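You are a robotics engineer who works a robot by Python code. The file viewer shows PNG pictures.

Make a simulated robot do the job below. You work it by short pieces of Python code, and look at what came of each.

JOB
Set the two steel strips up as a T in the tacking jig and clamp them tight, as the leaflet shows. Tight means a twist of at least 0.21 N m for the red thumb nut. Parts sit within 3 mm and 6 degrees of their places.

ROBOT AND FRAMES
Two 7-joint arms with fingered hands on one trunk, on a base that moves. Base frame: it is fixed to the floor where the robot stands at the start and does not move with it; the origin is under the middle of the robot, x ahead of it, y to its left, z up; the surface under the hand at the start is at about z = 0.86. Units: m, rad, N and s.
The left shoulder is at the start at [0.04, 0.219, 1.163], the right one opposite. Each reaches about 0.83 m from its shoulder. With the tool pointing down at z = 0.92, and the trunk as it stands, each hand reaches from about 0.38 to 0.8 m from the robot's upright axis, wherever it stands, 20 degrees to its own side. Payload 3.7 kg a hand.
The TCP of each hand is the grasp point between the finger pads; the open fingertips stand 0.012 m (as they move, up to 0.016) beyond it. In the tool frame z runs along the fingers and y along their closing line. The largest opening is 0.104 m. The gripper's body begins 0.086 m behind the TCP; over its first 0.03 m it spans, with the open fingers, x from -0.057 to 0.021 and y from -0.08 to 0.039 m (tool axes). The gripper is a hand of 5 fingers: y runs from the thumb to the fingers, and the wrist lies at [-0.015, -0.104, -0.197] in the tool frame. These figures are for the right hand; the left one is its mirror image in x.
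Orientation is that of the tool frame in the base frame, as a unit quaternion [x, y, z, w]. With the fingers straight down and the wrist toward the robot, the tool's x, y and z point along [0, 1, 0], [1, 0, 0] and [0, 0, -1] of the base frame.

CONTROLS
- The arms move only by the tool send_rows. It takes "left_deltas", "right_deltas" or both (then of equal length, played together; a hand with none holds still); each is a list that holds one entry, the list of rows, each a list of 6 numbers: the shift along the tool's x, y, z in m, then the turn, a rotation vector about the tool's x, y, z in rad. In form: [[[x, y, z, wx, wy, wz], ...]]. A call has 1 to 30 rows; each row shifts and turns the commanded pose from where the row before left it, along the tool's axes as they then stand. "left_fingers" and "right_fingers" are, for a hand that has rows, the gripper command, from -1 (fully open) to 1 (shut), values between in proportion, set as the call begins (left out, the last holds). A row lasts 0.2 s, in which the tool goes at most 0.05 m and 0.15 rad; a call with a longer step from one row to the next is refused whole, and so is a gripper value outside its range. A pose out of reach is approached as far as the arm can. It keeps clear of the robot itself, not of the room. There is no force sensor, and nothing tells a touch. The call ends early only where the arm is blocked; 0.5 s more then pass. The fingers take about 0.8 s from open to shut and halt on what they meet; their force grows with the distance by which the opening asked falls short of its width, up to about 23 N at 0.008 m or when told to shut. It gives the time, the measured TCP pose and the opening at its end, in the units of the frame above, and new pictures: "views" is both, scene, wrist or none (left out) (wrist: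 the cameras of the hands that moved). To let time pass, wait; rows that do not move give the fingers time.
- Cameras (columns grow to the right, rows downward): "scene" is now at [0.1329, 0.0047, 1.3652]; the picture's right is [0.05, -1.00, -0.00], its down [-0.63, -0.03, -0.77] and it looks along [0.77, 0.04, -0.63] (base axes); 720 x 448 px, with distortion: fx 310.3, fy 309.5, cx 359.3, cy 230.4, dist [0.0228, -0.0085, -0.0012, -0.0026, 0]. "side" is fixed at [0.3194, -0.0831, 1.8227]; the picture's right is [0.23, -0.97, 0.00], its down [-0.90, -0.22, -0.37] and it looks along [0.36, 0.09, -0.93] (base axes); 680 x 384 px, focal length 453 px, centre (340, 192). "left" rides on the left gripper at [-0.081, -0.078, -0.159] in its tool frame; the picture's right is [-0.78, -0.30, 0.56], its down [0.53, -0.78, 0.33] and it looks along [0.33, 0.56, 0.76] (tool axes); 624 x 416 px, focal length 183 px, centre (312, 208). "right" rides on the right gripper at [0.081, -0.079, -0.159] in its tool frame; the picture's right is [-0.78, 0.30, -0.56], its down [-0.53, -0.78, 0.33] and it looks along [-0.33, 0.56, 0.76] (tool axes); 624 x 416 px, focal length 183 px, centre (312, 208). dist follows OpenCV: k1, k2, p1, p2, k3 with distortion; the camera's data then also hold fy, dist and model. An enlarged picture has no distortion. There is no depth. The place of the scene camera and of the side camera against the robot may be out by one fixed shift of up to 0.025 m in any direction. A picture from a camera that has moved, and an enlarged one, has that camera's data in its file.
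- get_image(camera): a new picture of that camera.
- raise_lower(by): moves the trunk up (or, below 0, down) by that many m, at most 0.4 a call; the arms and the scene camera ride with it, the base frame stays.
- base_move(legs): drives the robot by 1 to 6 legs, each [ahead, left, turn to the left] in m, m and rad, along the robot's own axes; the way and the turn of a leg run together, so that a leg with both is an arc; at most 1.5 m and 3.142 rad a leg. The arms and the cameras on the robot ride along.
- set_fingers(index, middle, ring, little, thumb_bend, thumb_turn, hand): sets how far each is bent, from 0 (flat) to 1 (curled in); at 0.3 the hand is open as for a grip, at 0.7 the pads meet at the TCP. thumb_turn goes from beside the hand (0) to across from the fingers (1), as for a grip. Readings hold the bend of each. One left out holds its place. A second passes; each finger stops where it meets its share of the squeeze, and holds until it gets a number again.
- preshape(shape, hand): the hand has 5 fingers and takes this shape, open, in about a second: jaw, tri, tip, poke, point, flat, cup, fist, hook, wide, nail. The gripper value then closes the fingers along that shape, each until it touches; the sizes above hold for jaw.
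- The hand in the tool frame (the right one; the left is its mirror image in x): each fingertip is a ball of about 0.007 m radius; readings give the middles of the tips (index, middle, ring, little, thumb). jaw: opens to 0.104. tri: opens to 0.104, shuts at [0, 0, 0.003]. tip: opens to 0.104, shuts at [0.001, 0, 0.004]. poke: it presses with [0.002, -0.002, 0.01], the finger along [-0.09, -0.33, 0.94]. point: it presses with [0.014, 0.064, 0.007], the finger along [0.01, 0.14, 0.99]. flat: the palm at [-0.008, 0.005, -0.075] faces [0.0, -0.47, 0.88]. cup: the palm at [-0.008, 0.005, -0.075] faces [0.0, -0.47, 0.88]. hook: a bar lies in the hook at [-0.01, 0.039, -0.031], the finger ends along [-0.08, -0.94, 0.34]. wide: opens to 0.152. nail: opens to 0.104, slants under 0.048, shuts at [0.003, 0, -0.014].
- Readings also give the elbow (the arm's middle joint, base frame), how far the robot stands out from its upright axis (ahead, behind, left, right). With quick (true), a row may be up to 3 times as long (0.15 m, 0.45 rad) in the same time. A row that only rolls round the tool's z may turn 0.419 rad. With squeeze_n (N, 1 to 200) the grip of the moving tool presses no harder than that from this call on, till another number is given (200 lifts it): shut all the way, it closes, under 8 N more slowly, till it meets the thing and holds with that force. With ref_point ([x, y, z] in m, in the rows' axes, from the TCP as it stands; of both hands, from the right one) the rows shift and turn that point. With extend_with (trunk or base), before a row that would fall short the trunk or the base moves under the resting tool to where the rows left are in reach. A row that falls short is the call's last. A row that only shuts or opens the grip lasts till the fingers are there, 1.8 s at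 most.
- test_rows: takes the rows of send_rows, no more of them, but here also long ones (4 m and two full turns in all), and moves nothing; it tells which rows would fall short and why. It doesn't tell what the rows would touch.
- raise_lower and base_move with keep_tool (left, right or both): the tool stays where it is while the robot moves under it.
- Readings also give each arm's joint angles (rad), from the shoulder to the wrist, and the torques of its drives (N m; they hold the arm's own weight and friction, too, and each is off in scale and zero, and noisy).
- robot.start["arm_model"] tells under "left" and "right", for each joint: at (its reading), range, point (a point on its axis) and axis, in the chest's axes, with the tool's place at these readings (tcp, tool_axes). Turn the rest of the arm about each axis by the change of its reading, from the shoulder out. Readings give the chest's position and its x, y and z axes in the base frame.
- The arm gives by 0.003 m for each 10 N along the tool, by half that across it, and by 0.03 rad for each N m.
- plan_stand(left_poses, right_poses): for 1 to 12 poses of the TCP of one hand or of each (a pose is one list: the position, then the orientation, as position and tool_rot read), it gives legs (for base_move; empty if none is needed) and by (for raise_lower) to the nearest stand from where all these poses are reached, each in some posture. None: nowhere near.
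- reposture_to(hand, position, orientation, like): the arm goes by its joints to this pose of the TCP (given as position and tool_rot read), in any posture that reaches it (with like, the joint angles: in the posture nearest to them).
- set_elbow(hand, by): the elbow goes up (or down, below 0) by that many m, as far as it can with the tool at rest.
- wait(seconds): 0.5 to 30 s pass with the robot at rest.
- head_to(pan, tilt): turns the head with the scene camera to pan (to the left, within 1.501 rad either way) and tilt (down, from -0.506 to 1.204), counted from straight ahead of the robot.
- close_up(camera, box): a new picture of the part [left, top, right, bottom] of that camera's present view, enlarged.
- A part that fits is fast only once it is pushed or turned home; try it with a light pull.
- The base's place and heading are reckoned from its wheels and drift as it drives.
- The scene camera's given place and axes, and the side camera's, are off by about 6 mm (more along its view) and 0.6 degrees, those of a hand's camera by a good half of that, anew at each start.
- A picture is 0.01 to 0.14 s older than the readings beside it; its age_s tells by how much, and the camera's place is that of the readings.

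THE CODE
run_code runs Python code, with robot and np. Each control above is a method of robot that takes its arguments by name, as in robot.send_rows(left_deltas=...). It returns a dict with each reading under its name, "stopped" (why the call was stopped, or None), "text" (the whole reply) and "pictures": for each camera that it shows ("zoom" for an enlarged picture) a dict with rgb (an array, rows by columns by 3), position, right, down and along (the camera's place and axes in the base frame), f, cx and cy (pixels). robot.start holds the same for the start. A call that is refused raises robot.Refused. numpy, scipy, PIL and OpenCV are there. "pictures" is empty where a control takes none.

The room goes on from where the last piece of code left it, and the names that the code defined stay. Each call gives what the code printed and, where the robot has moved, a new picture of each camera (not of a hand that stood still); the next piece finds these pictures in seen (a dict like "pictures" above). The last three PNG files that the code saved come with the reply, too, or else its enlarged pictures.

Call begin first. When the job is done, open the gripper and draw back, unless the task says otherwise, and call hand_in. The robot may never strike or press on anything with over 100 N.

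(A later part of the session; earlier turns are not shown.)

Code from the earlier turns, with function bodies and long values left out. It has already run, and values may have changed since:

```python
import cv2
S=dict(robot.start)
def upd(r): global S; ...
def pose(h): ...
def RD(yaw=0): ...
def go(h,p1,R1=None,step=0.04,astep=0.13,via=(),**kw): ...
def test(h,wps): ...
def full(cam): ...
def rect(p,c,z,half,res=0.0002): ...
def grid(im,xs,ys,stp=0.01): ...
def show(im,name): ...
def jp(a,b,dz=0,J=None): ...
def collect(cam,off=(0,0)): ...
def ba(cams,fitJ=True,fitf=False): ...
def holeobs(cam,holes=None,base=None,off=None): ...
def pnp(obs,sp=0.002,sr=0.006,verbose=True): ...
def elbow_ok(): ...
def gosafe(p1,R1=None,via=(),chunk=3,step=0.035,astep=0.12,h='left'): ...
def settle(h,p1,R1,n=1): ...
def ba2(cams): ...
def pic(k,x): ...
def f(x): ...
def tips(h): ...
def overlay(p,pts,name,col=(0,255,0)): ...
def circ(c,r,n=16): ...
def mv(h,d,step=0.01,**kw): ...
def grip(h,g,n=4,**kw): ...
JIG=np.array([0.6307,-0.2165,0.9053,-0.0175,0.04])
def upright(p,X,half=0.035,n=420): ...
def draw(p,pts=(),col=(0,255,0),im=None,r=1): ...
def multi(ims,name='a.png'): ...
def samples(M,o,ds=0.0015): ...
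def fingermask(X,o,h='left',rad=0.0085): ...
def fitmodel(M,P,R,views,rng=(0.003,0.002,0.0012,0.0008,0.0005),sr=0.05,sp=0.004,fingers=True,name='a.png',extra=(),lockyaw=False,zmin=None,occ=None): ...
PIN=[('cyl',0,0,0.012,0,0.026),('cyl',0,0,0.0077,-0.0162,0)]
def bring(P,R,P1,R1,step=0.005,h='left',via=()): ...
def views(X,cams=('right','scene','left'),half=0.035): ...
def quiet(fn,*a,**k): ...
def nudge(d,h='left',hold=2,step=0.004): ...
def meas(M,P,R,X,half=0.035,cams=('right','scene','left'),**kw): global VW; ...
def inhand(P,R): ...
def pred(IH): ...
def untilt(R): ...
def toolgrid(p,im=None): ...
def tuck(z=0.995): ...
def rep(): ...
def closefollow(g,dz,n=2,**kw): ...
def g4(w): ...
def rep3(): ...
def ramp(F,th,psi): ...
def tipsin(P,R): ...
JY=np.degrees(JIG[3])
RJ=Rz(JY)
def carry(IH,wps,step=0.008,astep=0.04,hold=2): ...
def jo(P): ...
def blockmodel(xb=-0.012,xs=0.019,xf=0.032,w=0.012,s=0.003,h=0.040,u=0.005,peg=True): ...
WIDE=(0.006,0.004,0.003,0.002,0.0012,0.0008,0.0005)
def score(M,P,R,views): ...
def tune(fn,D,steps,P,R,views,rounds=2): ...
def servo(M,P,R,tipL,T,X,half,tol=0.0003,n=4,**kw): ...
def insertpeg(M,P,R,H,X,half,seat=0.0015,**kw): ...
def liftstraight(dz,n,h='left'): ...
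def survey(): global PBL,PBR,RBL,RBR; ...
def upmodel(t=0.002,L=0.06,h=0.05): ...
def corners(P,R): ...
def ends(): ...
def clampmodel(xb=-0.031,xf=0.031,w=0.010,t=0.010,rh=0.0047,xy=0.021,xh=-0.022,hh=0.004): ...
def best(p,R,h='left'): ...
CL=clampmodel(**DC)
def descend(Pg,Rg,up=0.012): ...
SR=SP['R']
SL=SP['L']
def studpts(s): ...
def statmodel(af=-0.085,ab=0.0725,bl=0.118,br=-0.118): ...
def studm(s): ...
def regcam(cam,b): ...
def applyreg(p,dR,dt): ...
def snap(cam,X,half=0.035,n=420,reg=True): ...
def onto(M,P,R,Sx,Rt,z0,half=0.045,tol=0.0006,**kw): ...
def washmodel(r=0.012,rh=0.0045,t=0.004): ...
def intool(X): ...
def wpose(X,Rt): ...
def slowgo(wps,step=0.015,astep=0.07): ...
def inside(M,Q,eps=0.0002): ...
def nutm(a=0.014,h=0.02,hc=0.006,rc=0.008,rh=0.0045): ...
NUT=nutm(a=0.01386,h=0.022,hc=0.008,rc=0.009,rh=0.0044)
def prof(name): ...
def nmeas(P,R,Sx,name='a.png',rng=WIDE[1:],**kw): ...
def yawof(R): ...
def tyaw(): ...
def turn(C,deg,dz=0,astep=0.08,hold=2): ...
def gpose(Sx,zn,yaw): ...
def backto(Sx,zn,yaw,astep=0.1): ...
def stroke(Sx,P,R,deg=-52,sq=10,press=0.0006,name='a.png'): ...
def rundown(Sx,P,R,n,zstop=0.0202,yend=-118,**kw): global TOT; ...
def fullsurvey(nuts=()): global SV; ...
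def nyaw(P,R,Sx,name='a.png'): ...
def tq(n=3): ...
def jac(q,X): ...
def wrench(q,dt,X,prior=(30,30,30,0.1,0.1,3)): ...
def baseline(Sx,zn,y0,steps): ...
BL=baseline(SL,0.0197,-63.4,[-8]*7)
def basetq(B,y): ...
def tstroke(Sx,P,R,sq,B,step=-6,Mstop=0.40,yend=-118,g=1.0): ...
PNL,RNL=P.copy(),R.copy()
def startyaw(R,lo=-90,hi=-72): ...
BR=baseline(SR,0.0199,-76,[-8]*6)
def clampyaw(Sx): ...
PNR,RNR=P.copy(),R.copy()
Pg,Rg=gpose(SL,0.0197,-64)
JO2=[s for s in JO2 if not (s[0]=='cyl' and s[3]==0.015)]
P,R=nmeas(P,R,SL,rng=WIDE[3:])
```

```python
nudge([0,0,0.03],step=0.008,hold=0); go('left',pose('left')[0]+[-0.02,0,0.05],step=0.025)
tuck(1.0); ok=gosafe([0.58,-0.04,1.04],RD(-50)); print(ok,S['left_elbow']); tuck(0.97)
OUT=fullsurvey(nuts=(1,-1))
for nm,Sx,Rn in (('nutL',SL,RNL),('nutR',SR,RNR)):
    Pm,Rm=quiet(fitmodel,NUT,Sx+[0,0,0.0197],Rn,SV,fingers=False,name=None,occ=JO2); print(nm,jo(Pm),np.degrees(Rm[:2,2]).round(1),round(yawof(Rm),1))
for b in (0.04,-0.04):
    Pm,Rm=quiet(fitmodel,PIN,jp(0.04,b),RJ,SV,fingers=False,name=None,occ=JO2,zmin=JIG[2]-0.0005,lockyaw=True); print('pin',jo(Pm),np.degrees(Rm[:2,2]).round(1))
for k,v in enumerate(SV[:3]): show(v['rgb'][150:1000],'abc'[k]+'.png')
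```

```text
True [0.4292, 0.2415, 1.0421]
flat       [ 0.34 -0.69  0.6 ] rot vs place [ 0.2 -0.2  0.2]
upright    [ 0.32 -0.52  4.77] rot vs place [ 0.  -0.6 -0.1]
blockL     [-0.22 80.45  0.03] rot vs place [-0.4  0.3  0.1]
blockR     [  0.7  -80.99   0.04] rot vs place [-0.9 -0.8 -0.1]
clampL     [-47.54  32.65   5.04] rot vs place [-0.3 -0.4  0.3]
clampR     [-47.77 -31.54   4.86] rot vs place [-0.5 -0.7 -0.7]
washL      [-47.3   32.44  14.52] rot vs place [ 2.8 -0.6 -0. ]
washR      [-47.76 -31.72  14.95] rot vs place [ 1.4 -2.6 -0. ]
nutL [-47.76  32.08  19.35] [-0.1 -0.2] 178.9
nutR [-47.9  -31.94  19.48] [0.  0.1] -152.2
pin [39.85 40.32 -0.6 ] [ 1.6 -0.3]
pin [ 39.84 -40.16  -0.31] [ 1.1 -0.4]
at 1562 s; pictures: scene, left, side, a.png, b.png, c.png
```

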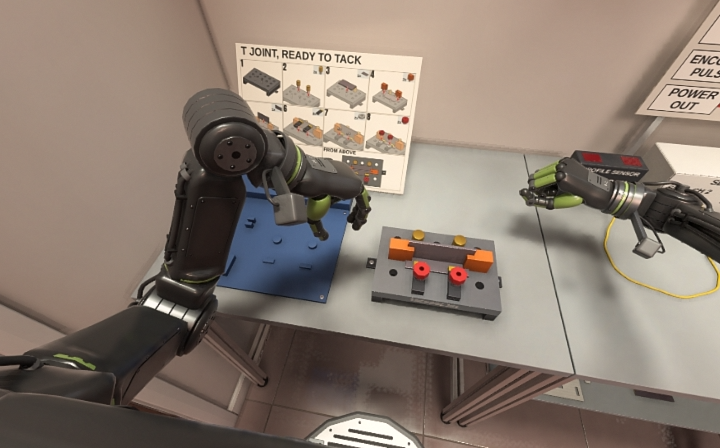

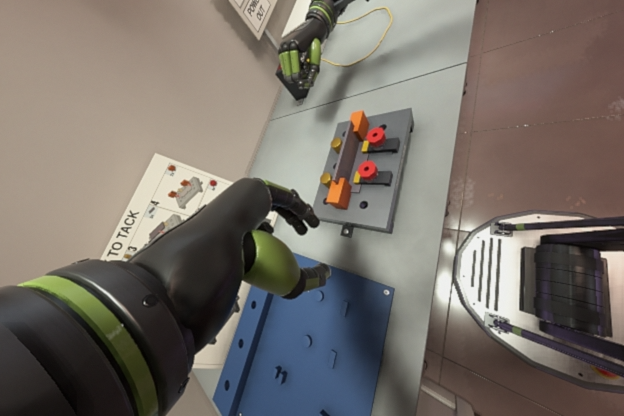

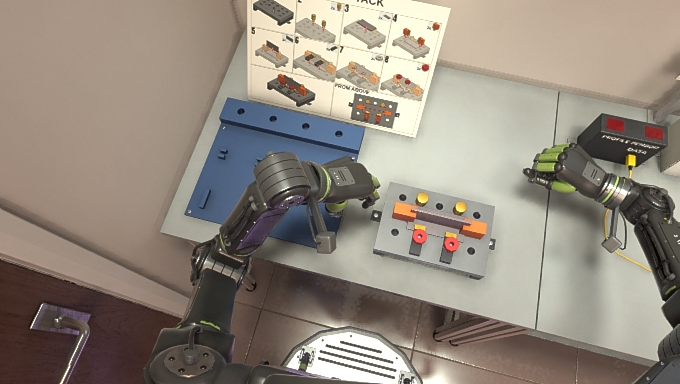

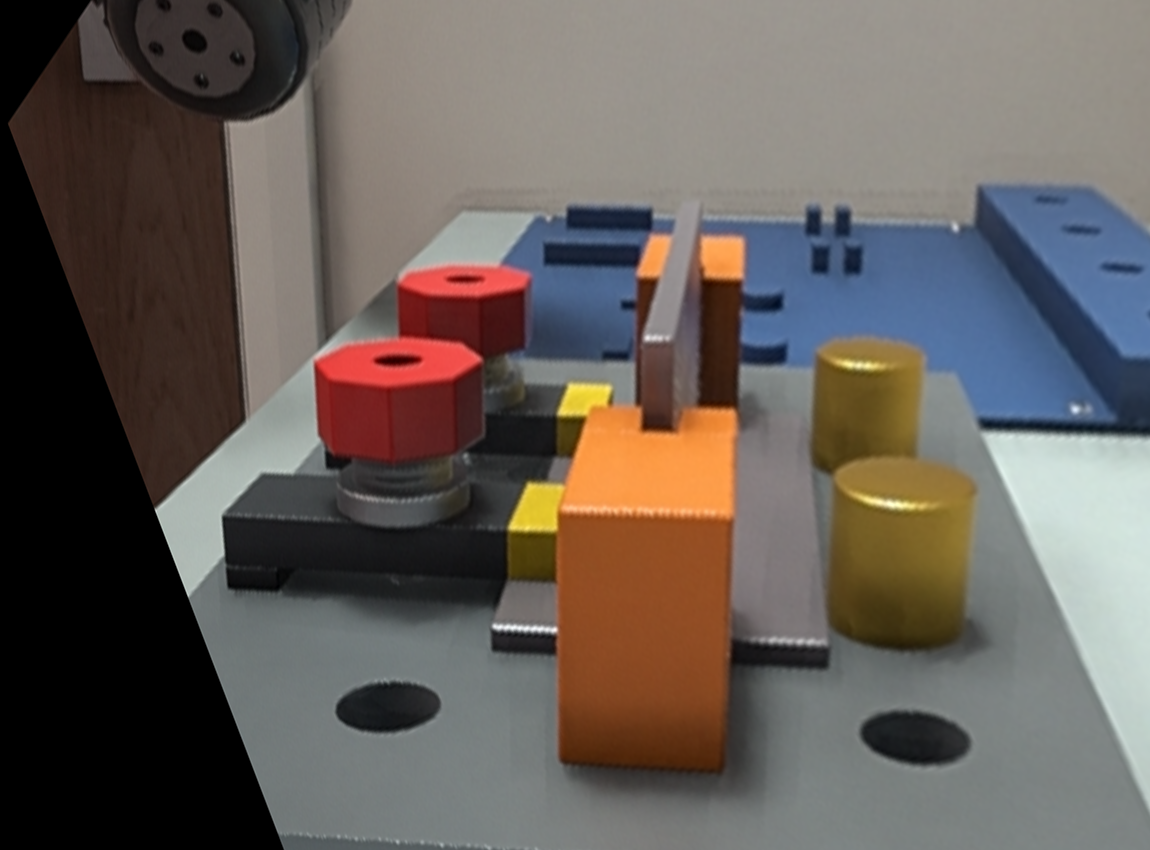

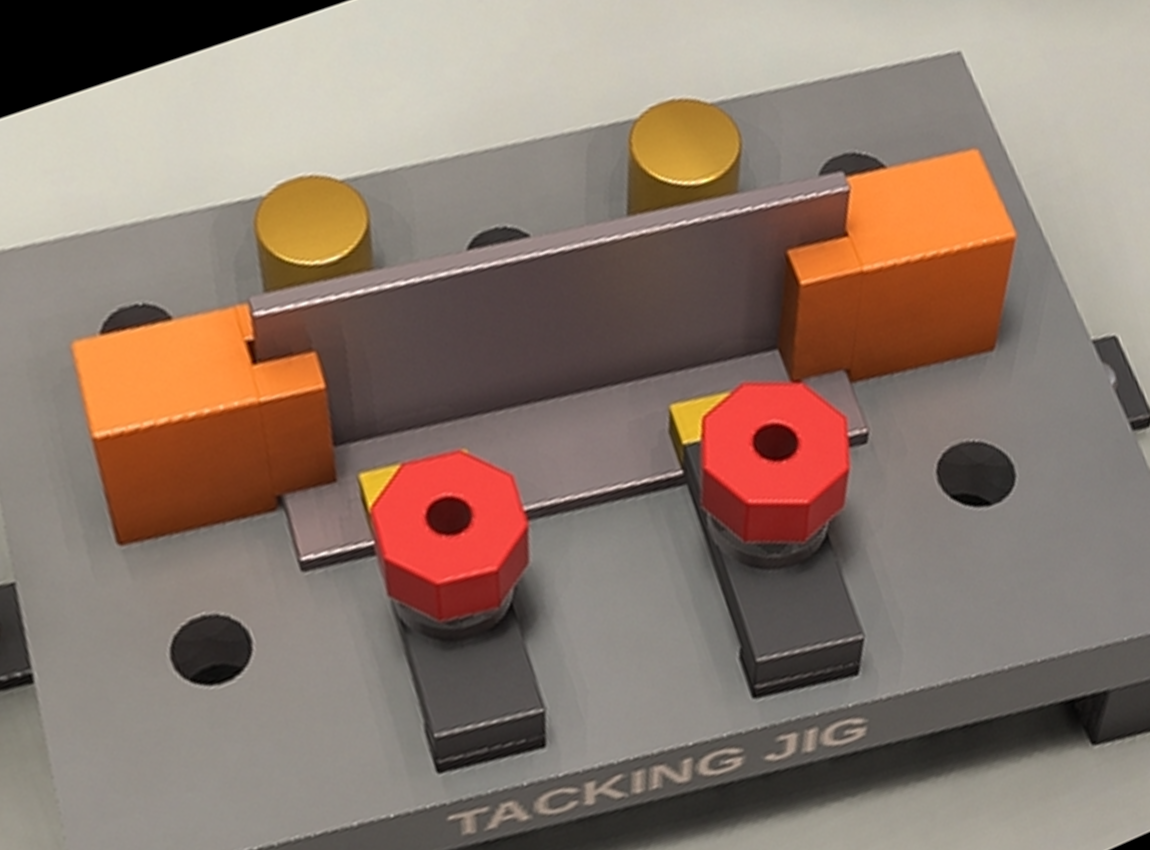

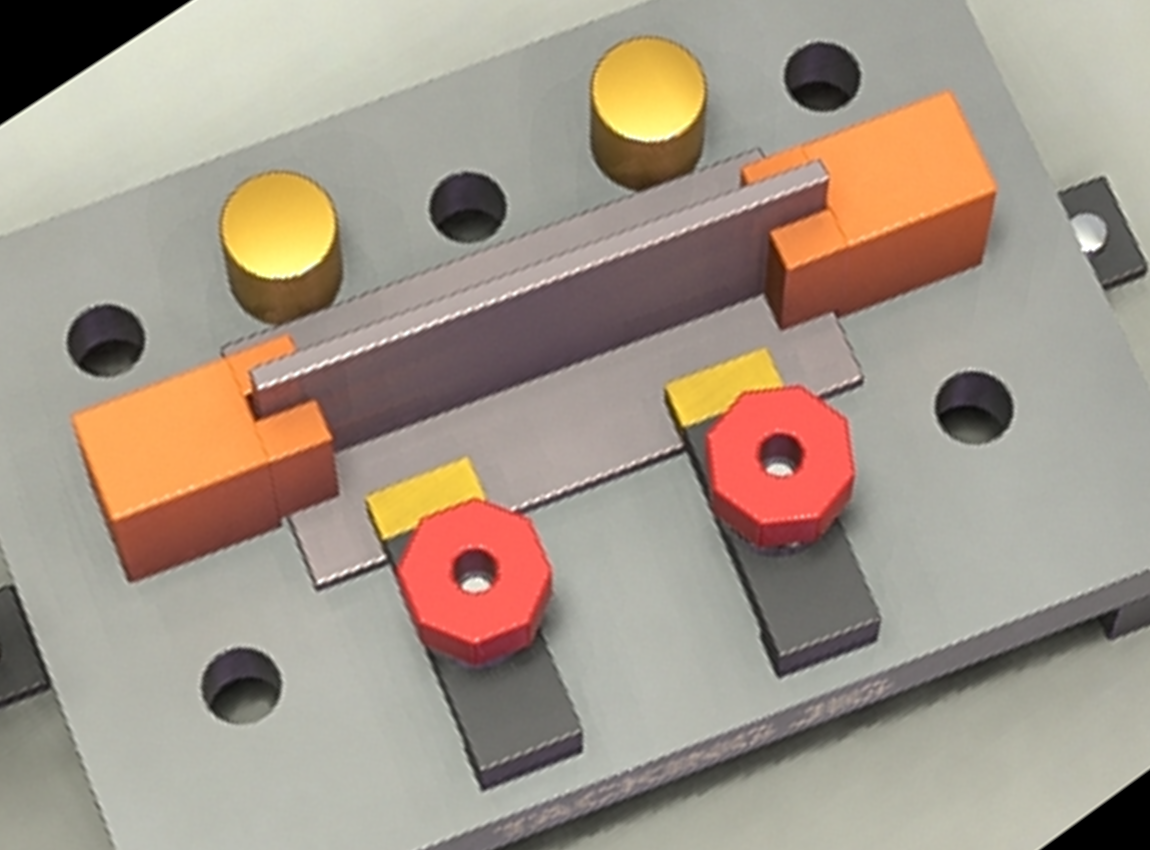

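```python
p,Rr=pose('right'); tgt=p+[-0.06,-0.04,0.10]
txt=test('right',[(tgt,Rr)]); print(txt[:200])
if 'every row is in reach' in txt:
    r=go('right',tgt,Rr,step=0.02); print(r['stopped'],pose('right')[0],S['right_elbow'])
upd(robot.preshape(shape='jaw',hand='right')); grip('right',-1,4)
upd(robot.preshape(shape='jaw',hand='left')); grip('left',-1,4,squeeze_n=200)
upd(robot.wait(seconds=2))
print(pose('left')[0],S['left_grip_width'],pose('right')[0],S['right_grip_width'],S['left_elbow'])
a=robot.start['pictures']['side']['rgb']; b=full('side')['rgb']
show(np.vstack([cv2.resize(np.ascontiguousarray(x).astype(np.uint8),None,fx=1.6,fy=1.6,interpolation=cv2.INTER_CUBIC) for x in (a,b)]),'a.png')
show(quiet(snap,'scene',jp(-0.02,0,0.02),0.115,900)['rgb'],'b.png')
```

```text
every row is in reach
right fingertips at the last pose, as now bent (base frame): [[0.686, -0.445, 1.111], [0.7, -0.45, 1.109], [0.712, -0.46, 1.11], [0.723, -0.467, 1.113], [0.685, -0.398, 1.104]]
None [ 0.7042 -0.4011  1.076 ] [0.3656, -0.6415, 1.2042]
[ 0.5811 -0.0404  1.0433] 0.1019 [ 0.7038 -0.3999  1.0762] 0.0971 [0.4205, 0.1684, 0.9948]
at 1572 s; pictures: scene, right, left, side, a.png, b.png
```

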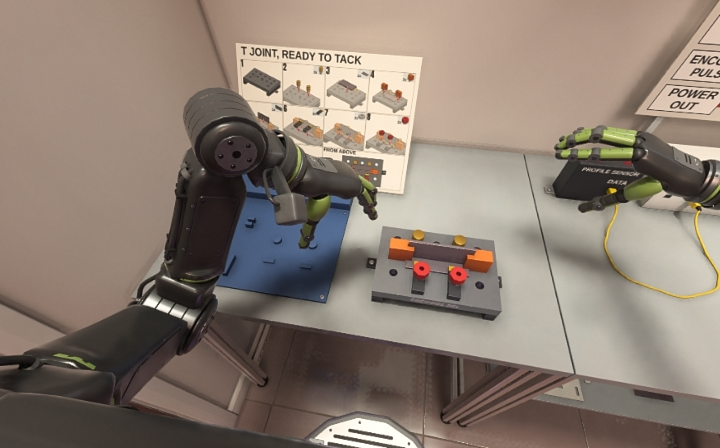

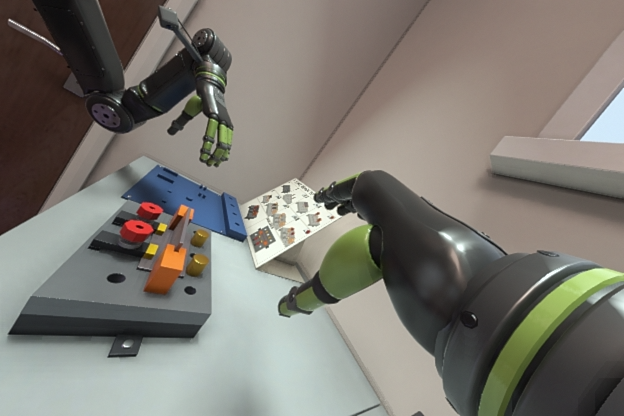

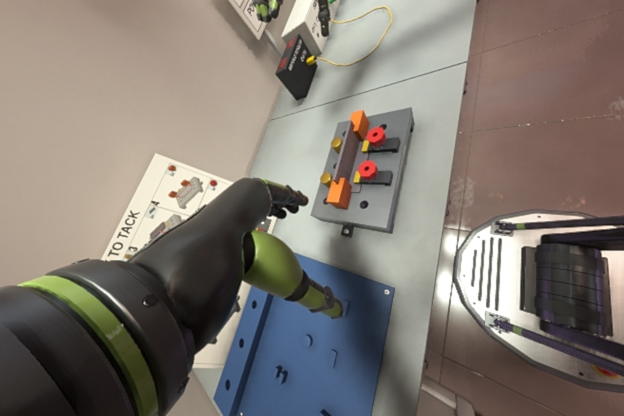

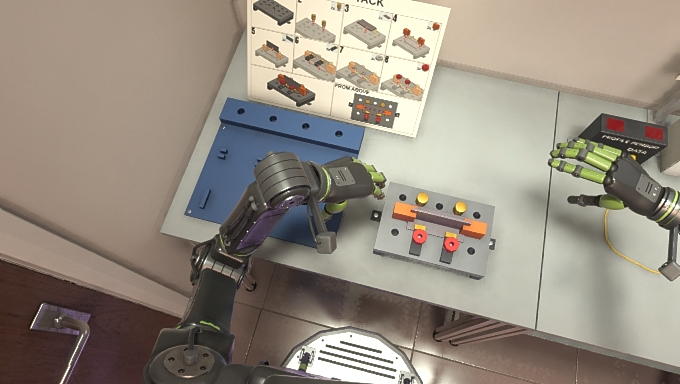

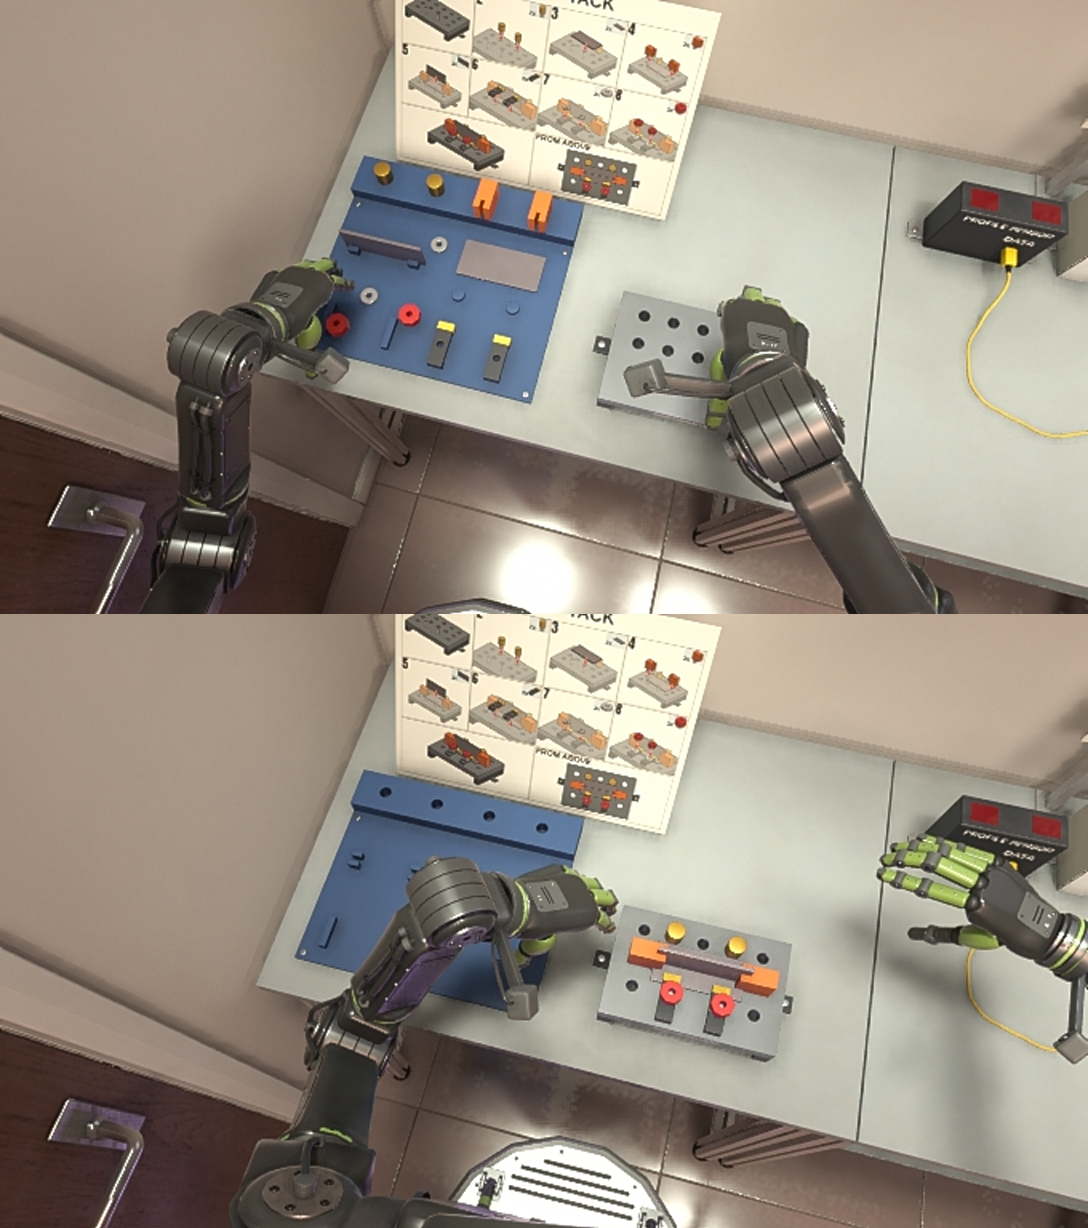

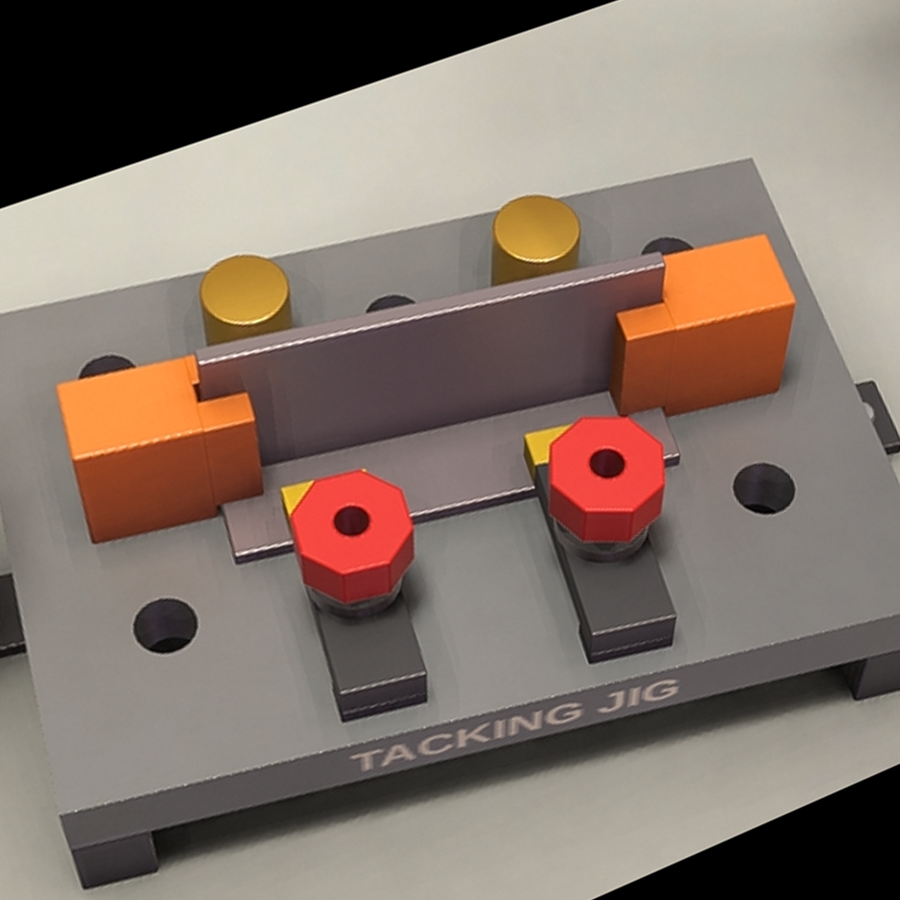

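```python
ok=gosafe([0.58,0.04,1.07],RD(-30),step=0.02,chunk=2); upd(robot.wait(seconds=1.5)); print(ok,pose('left')[0],S['left_elbow'],S['left_grip_width'],S['right_grip_width'])
```

```text
True [0.5775 0.0401 1.0674] [0.3992, 0.2829, 1.0522] 0.1019 0.0971
at 1578 s; pictures: scene, left, side
```

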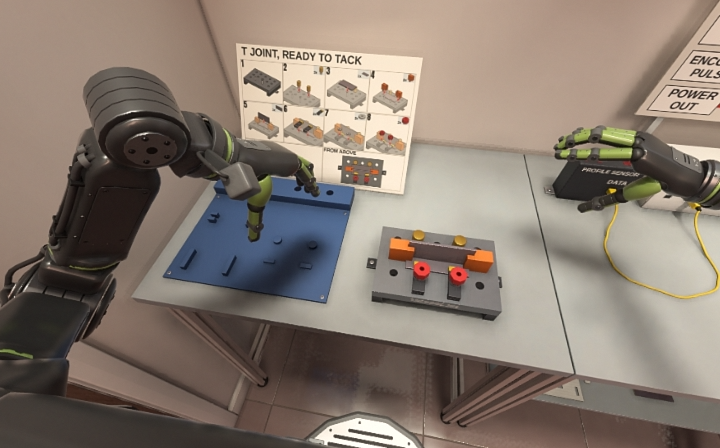

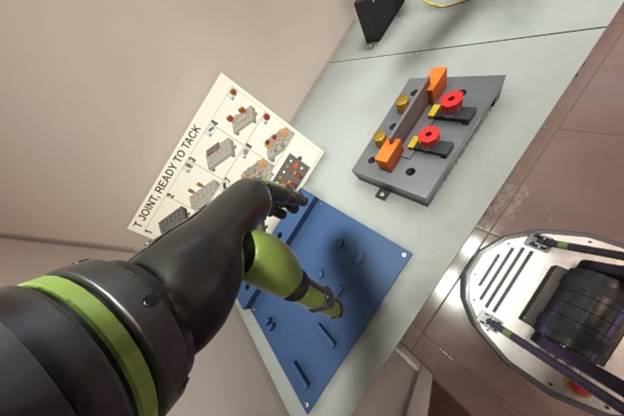

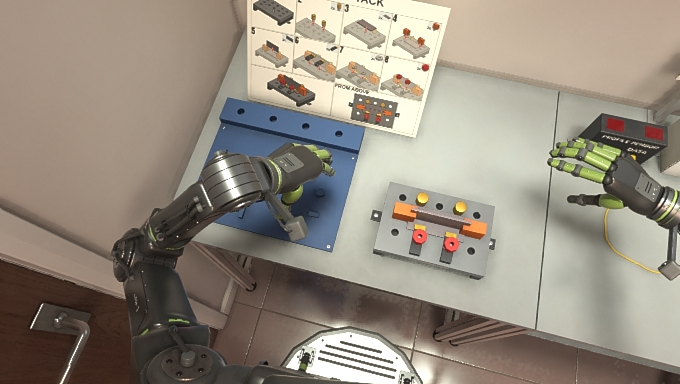

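Request:
hand_in()

```text
Handed in.
```

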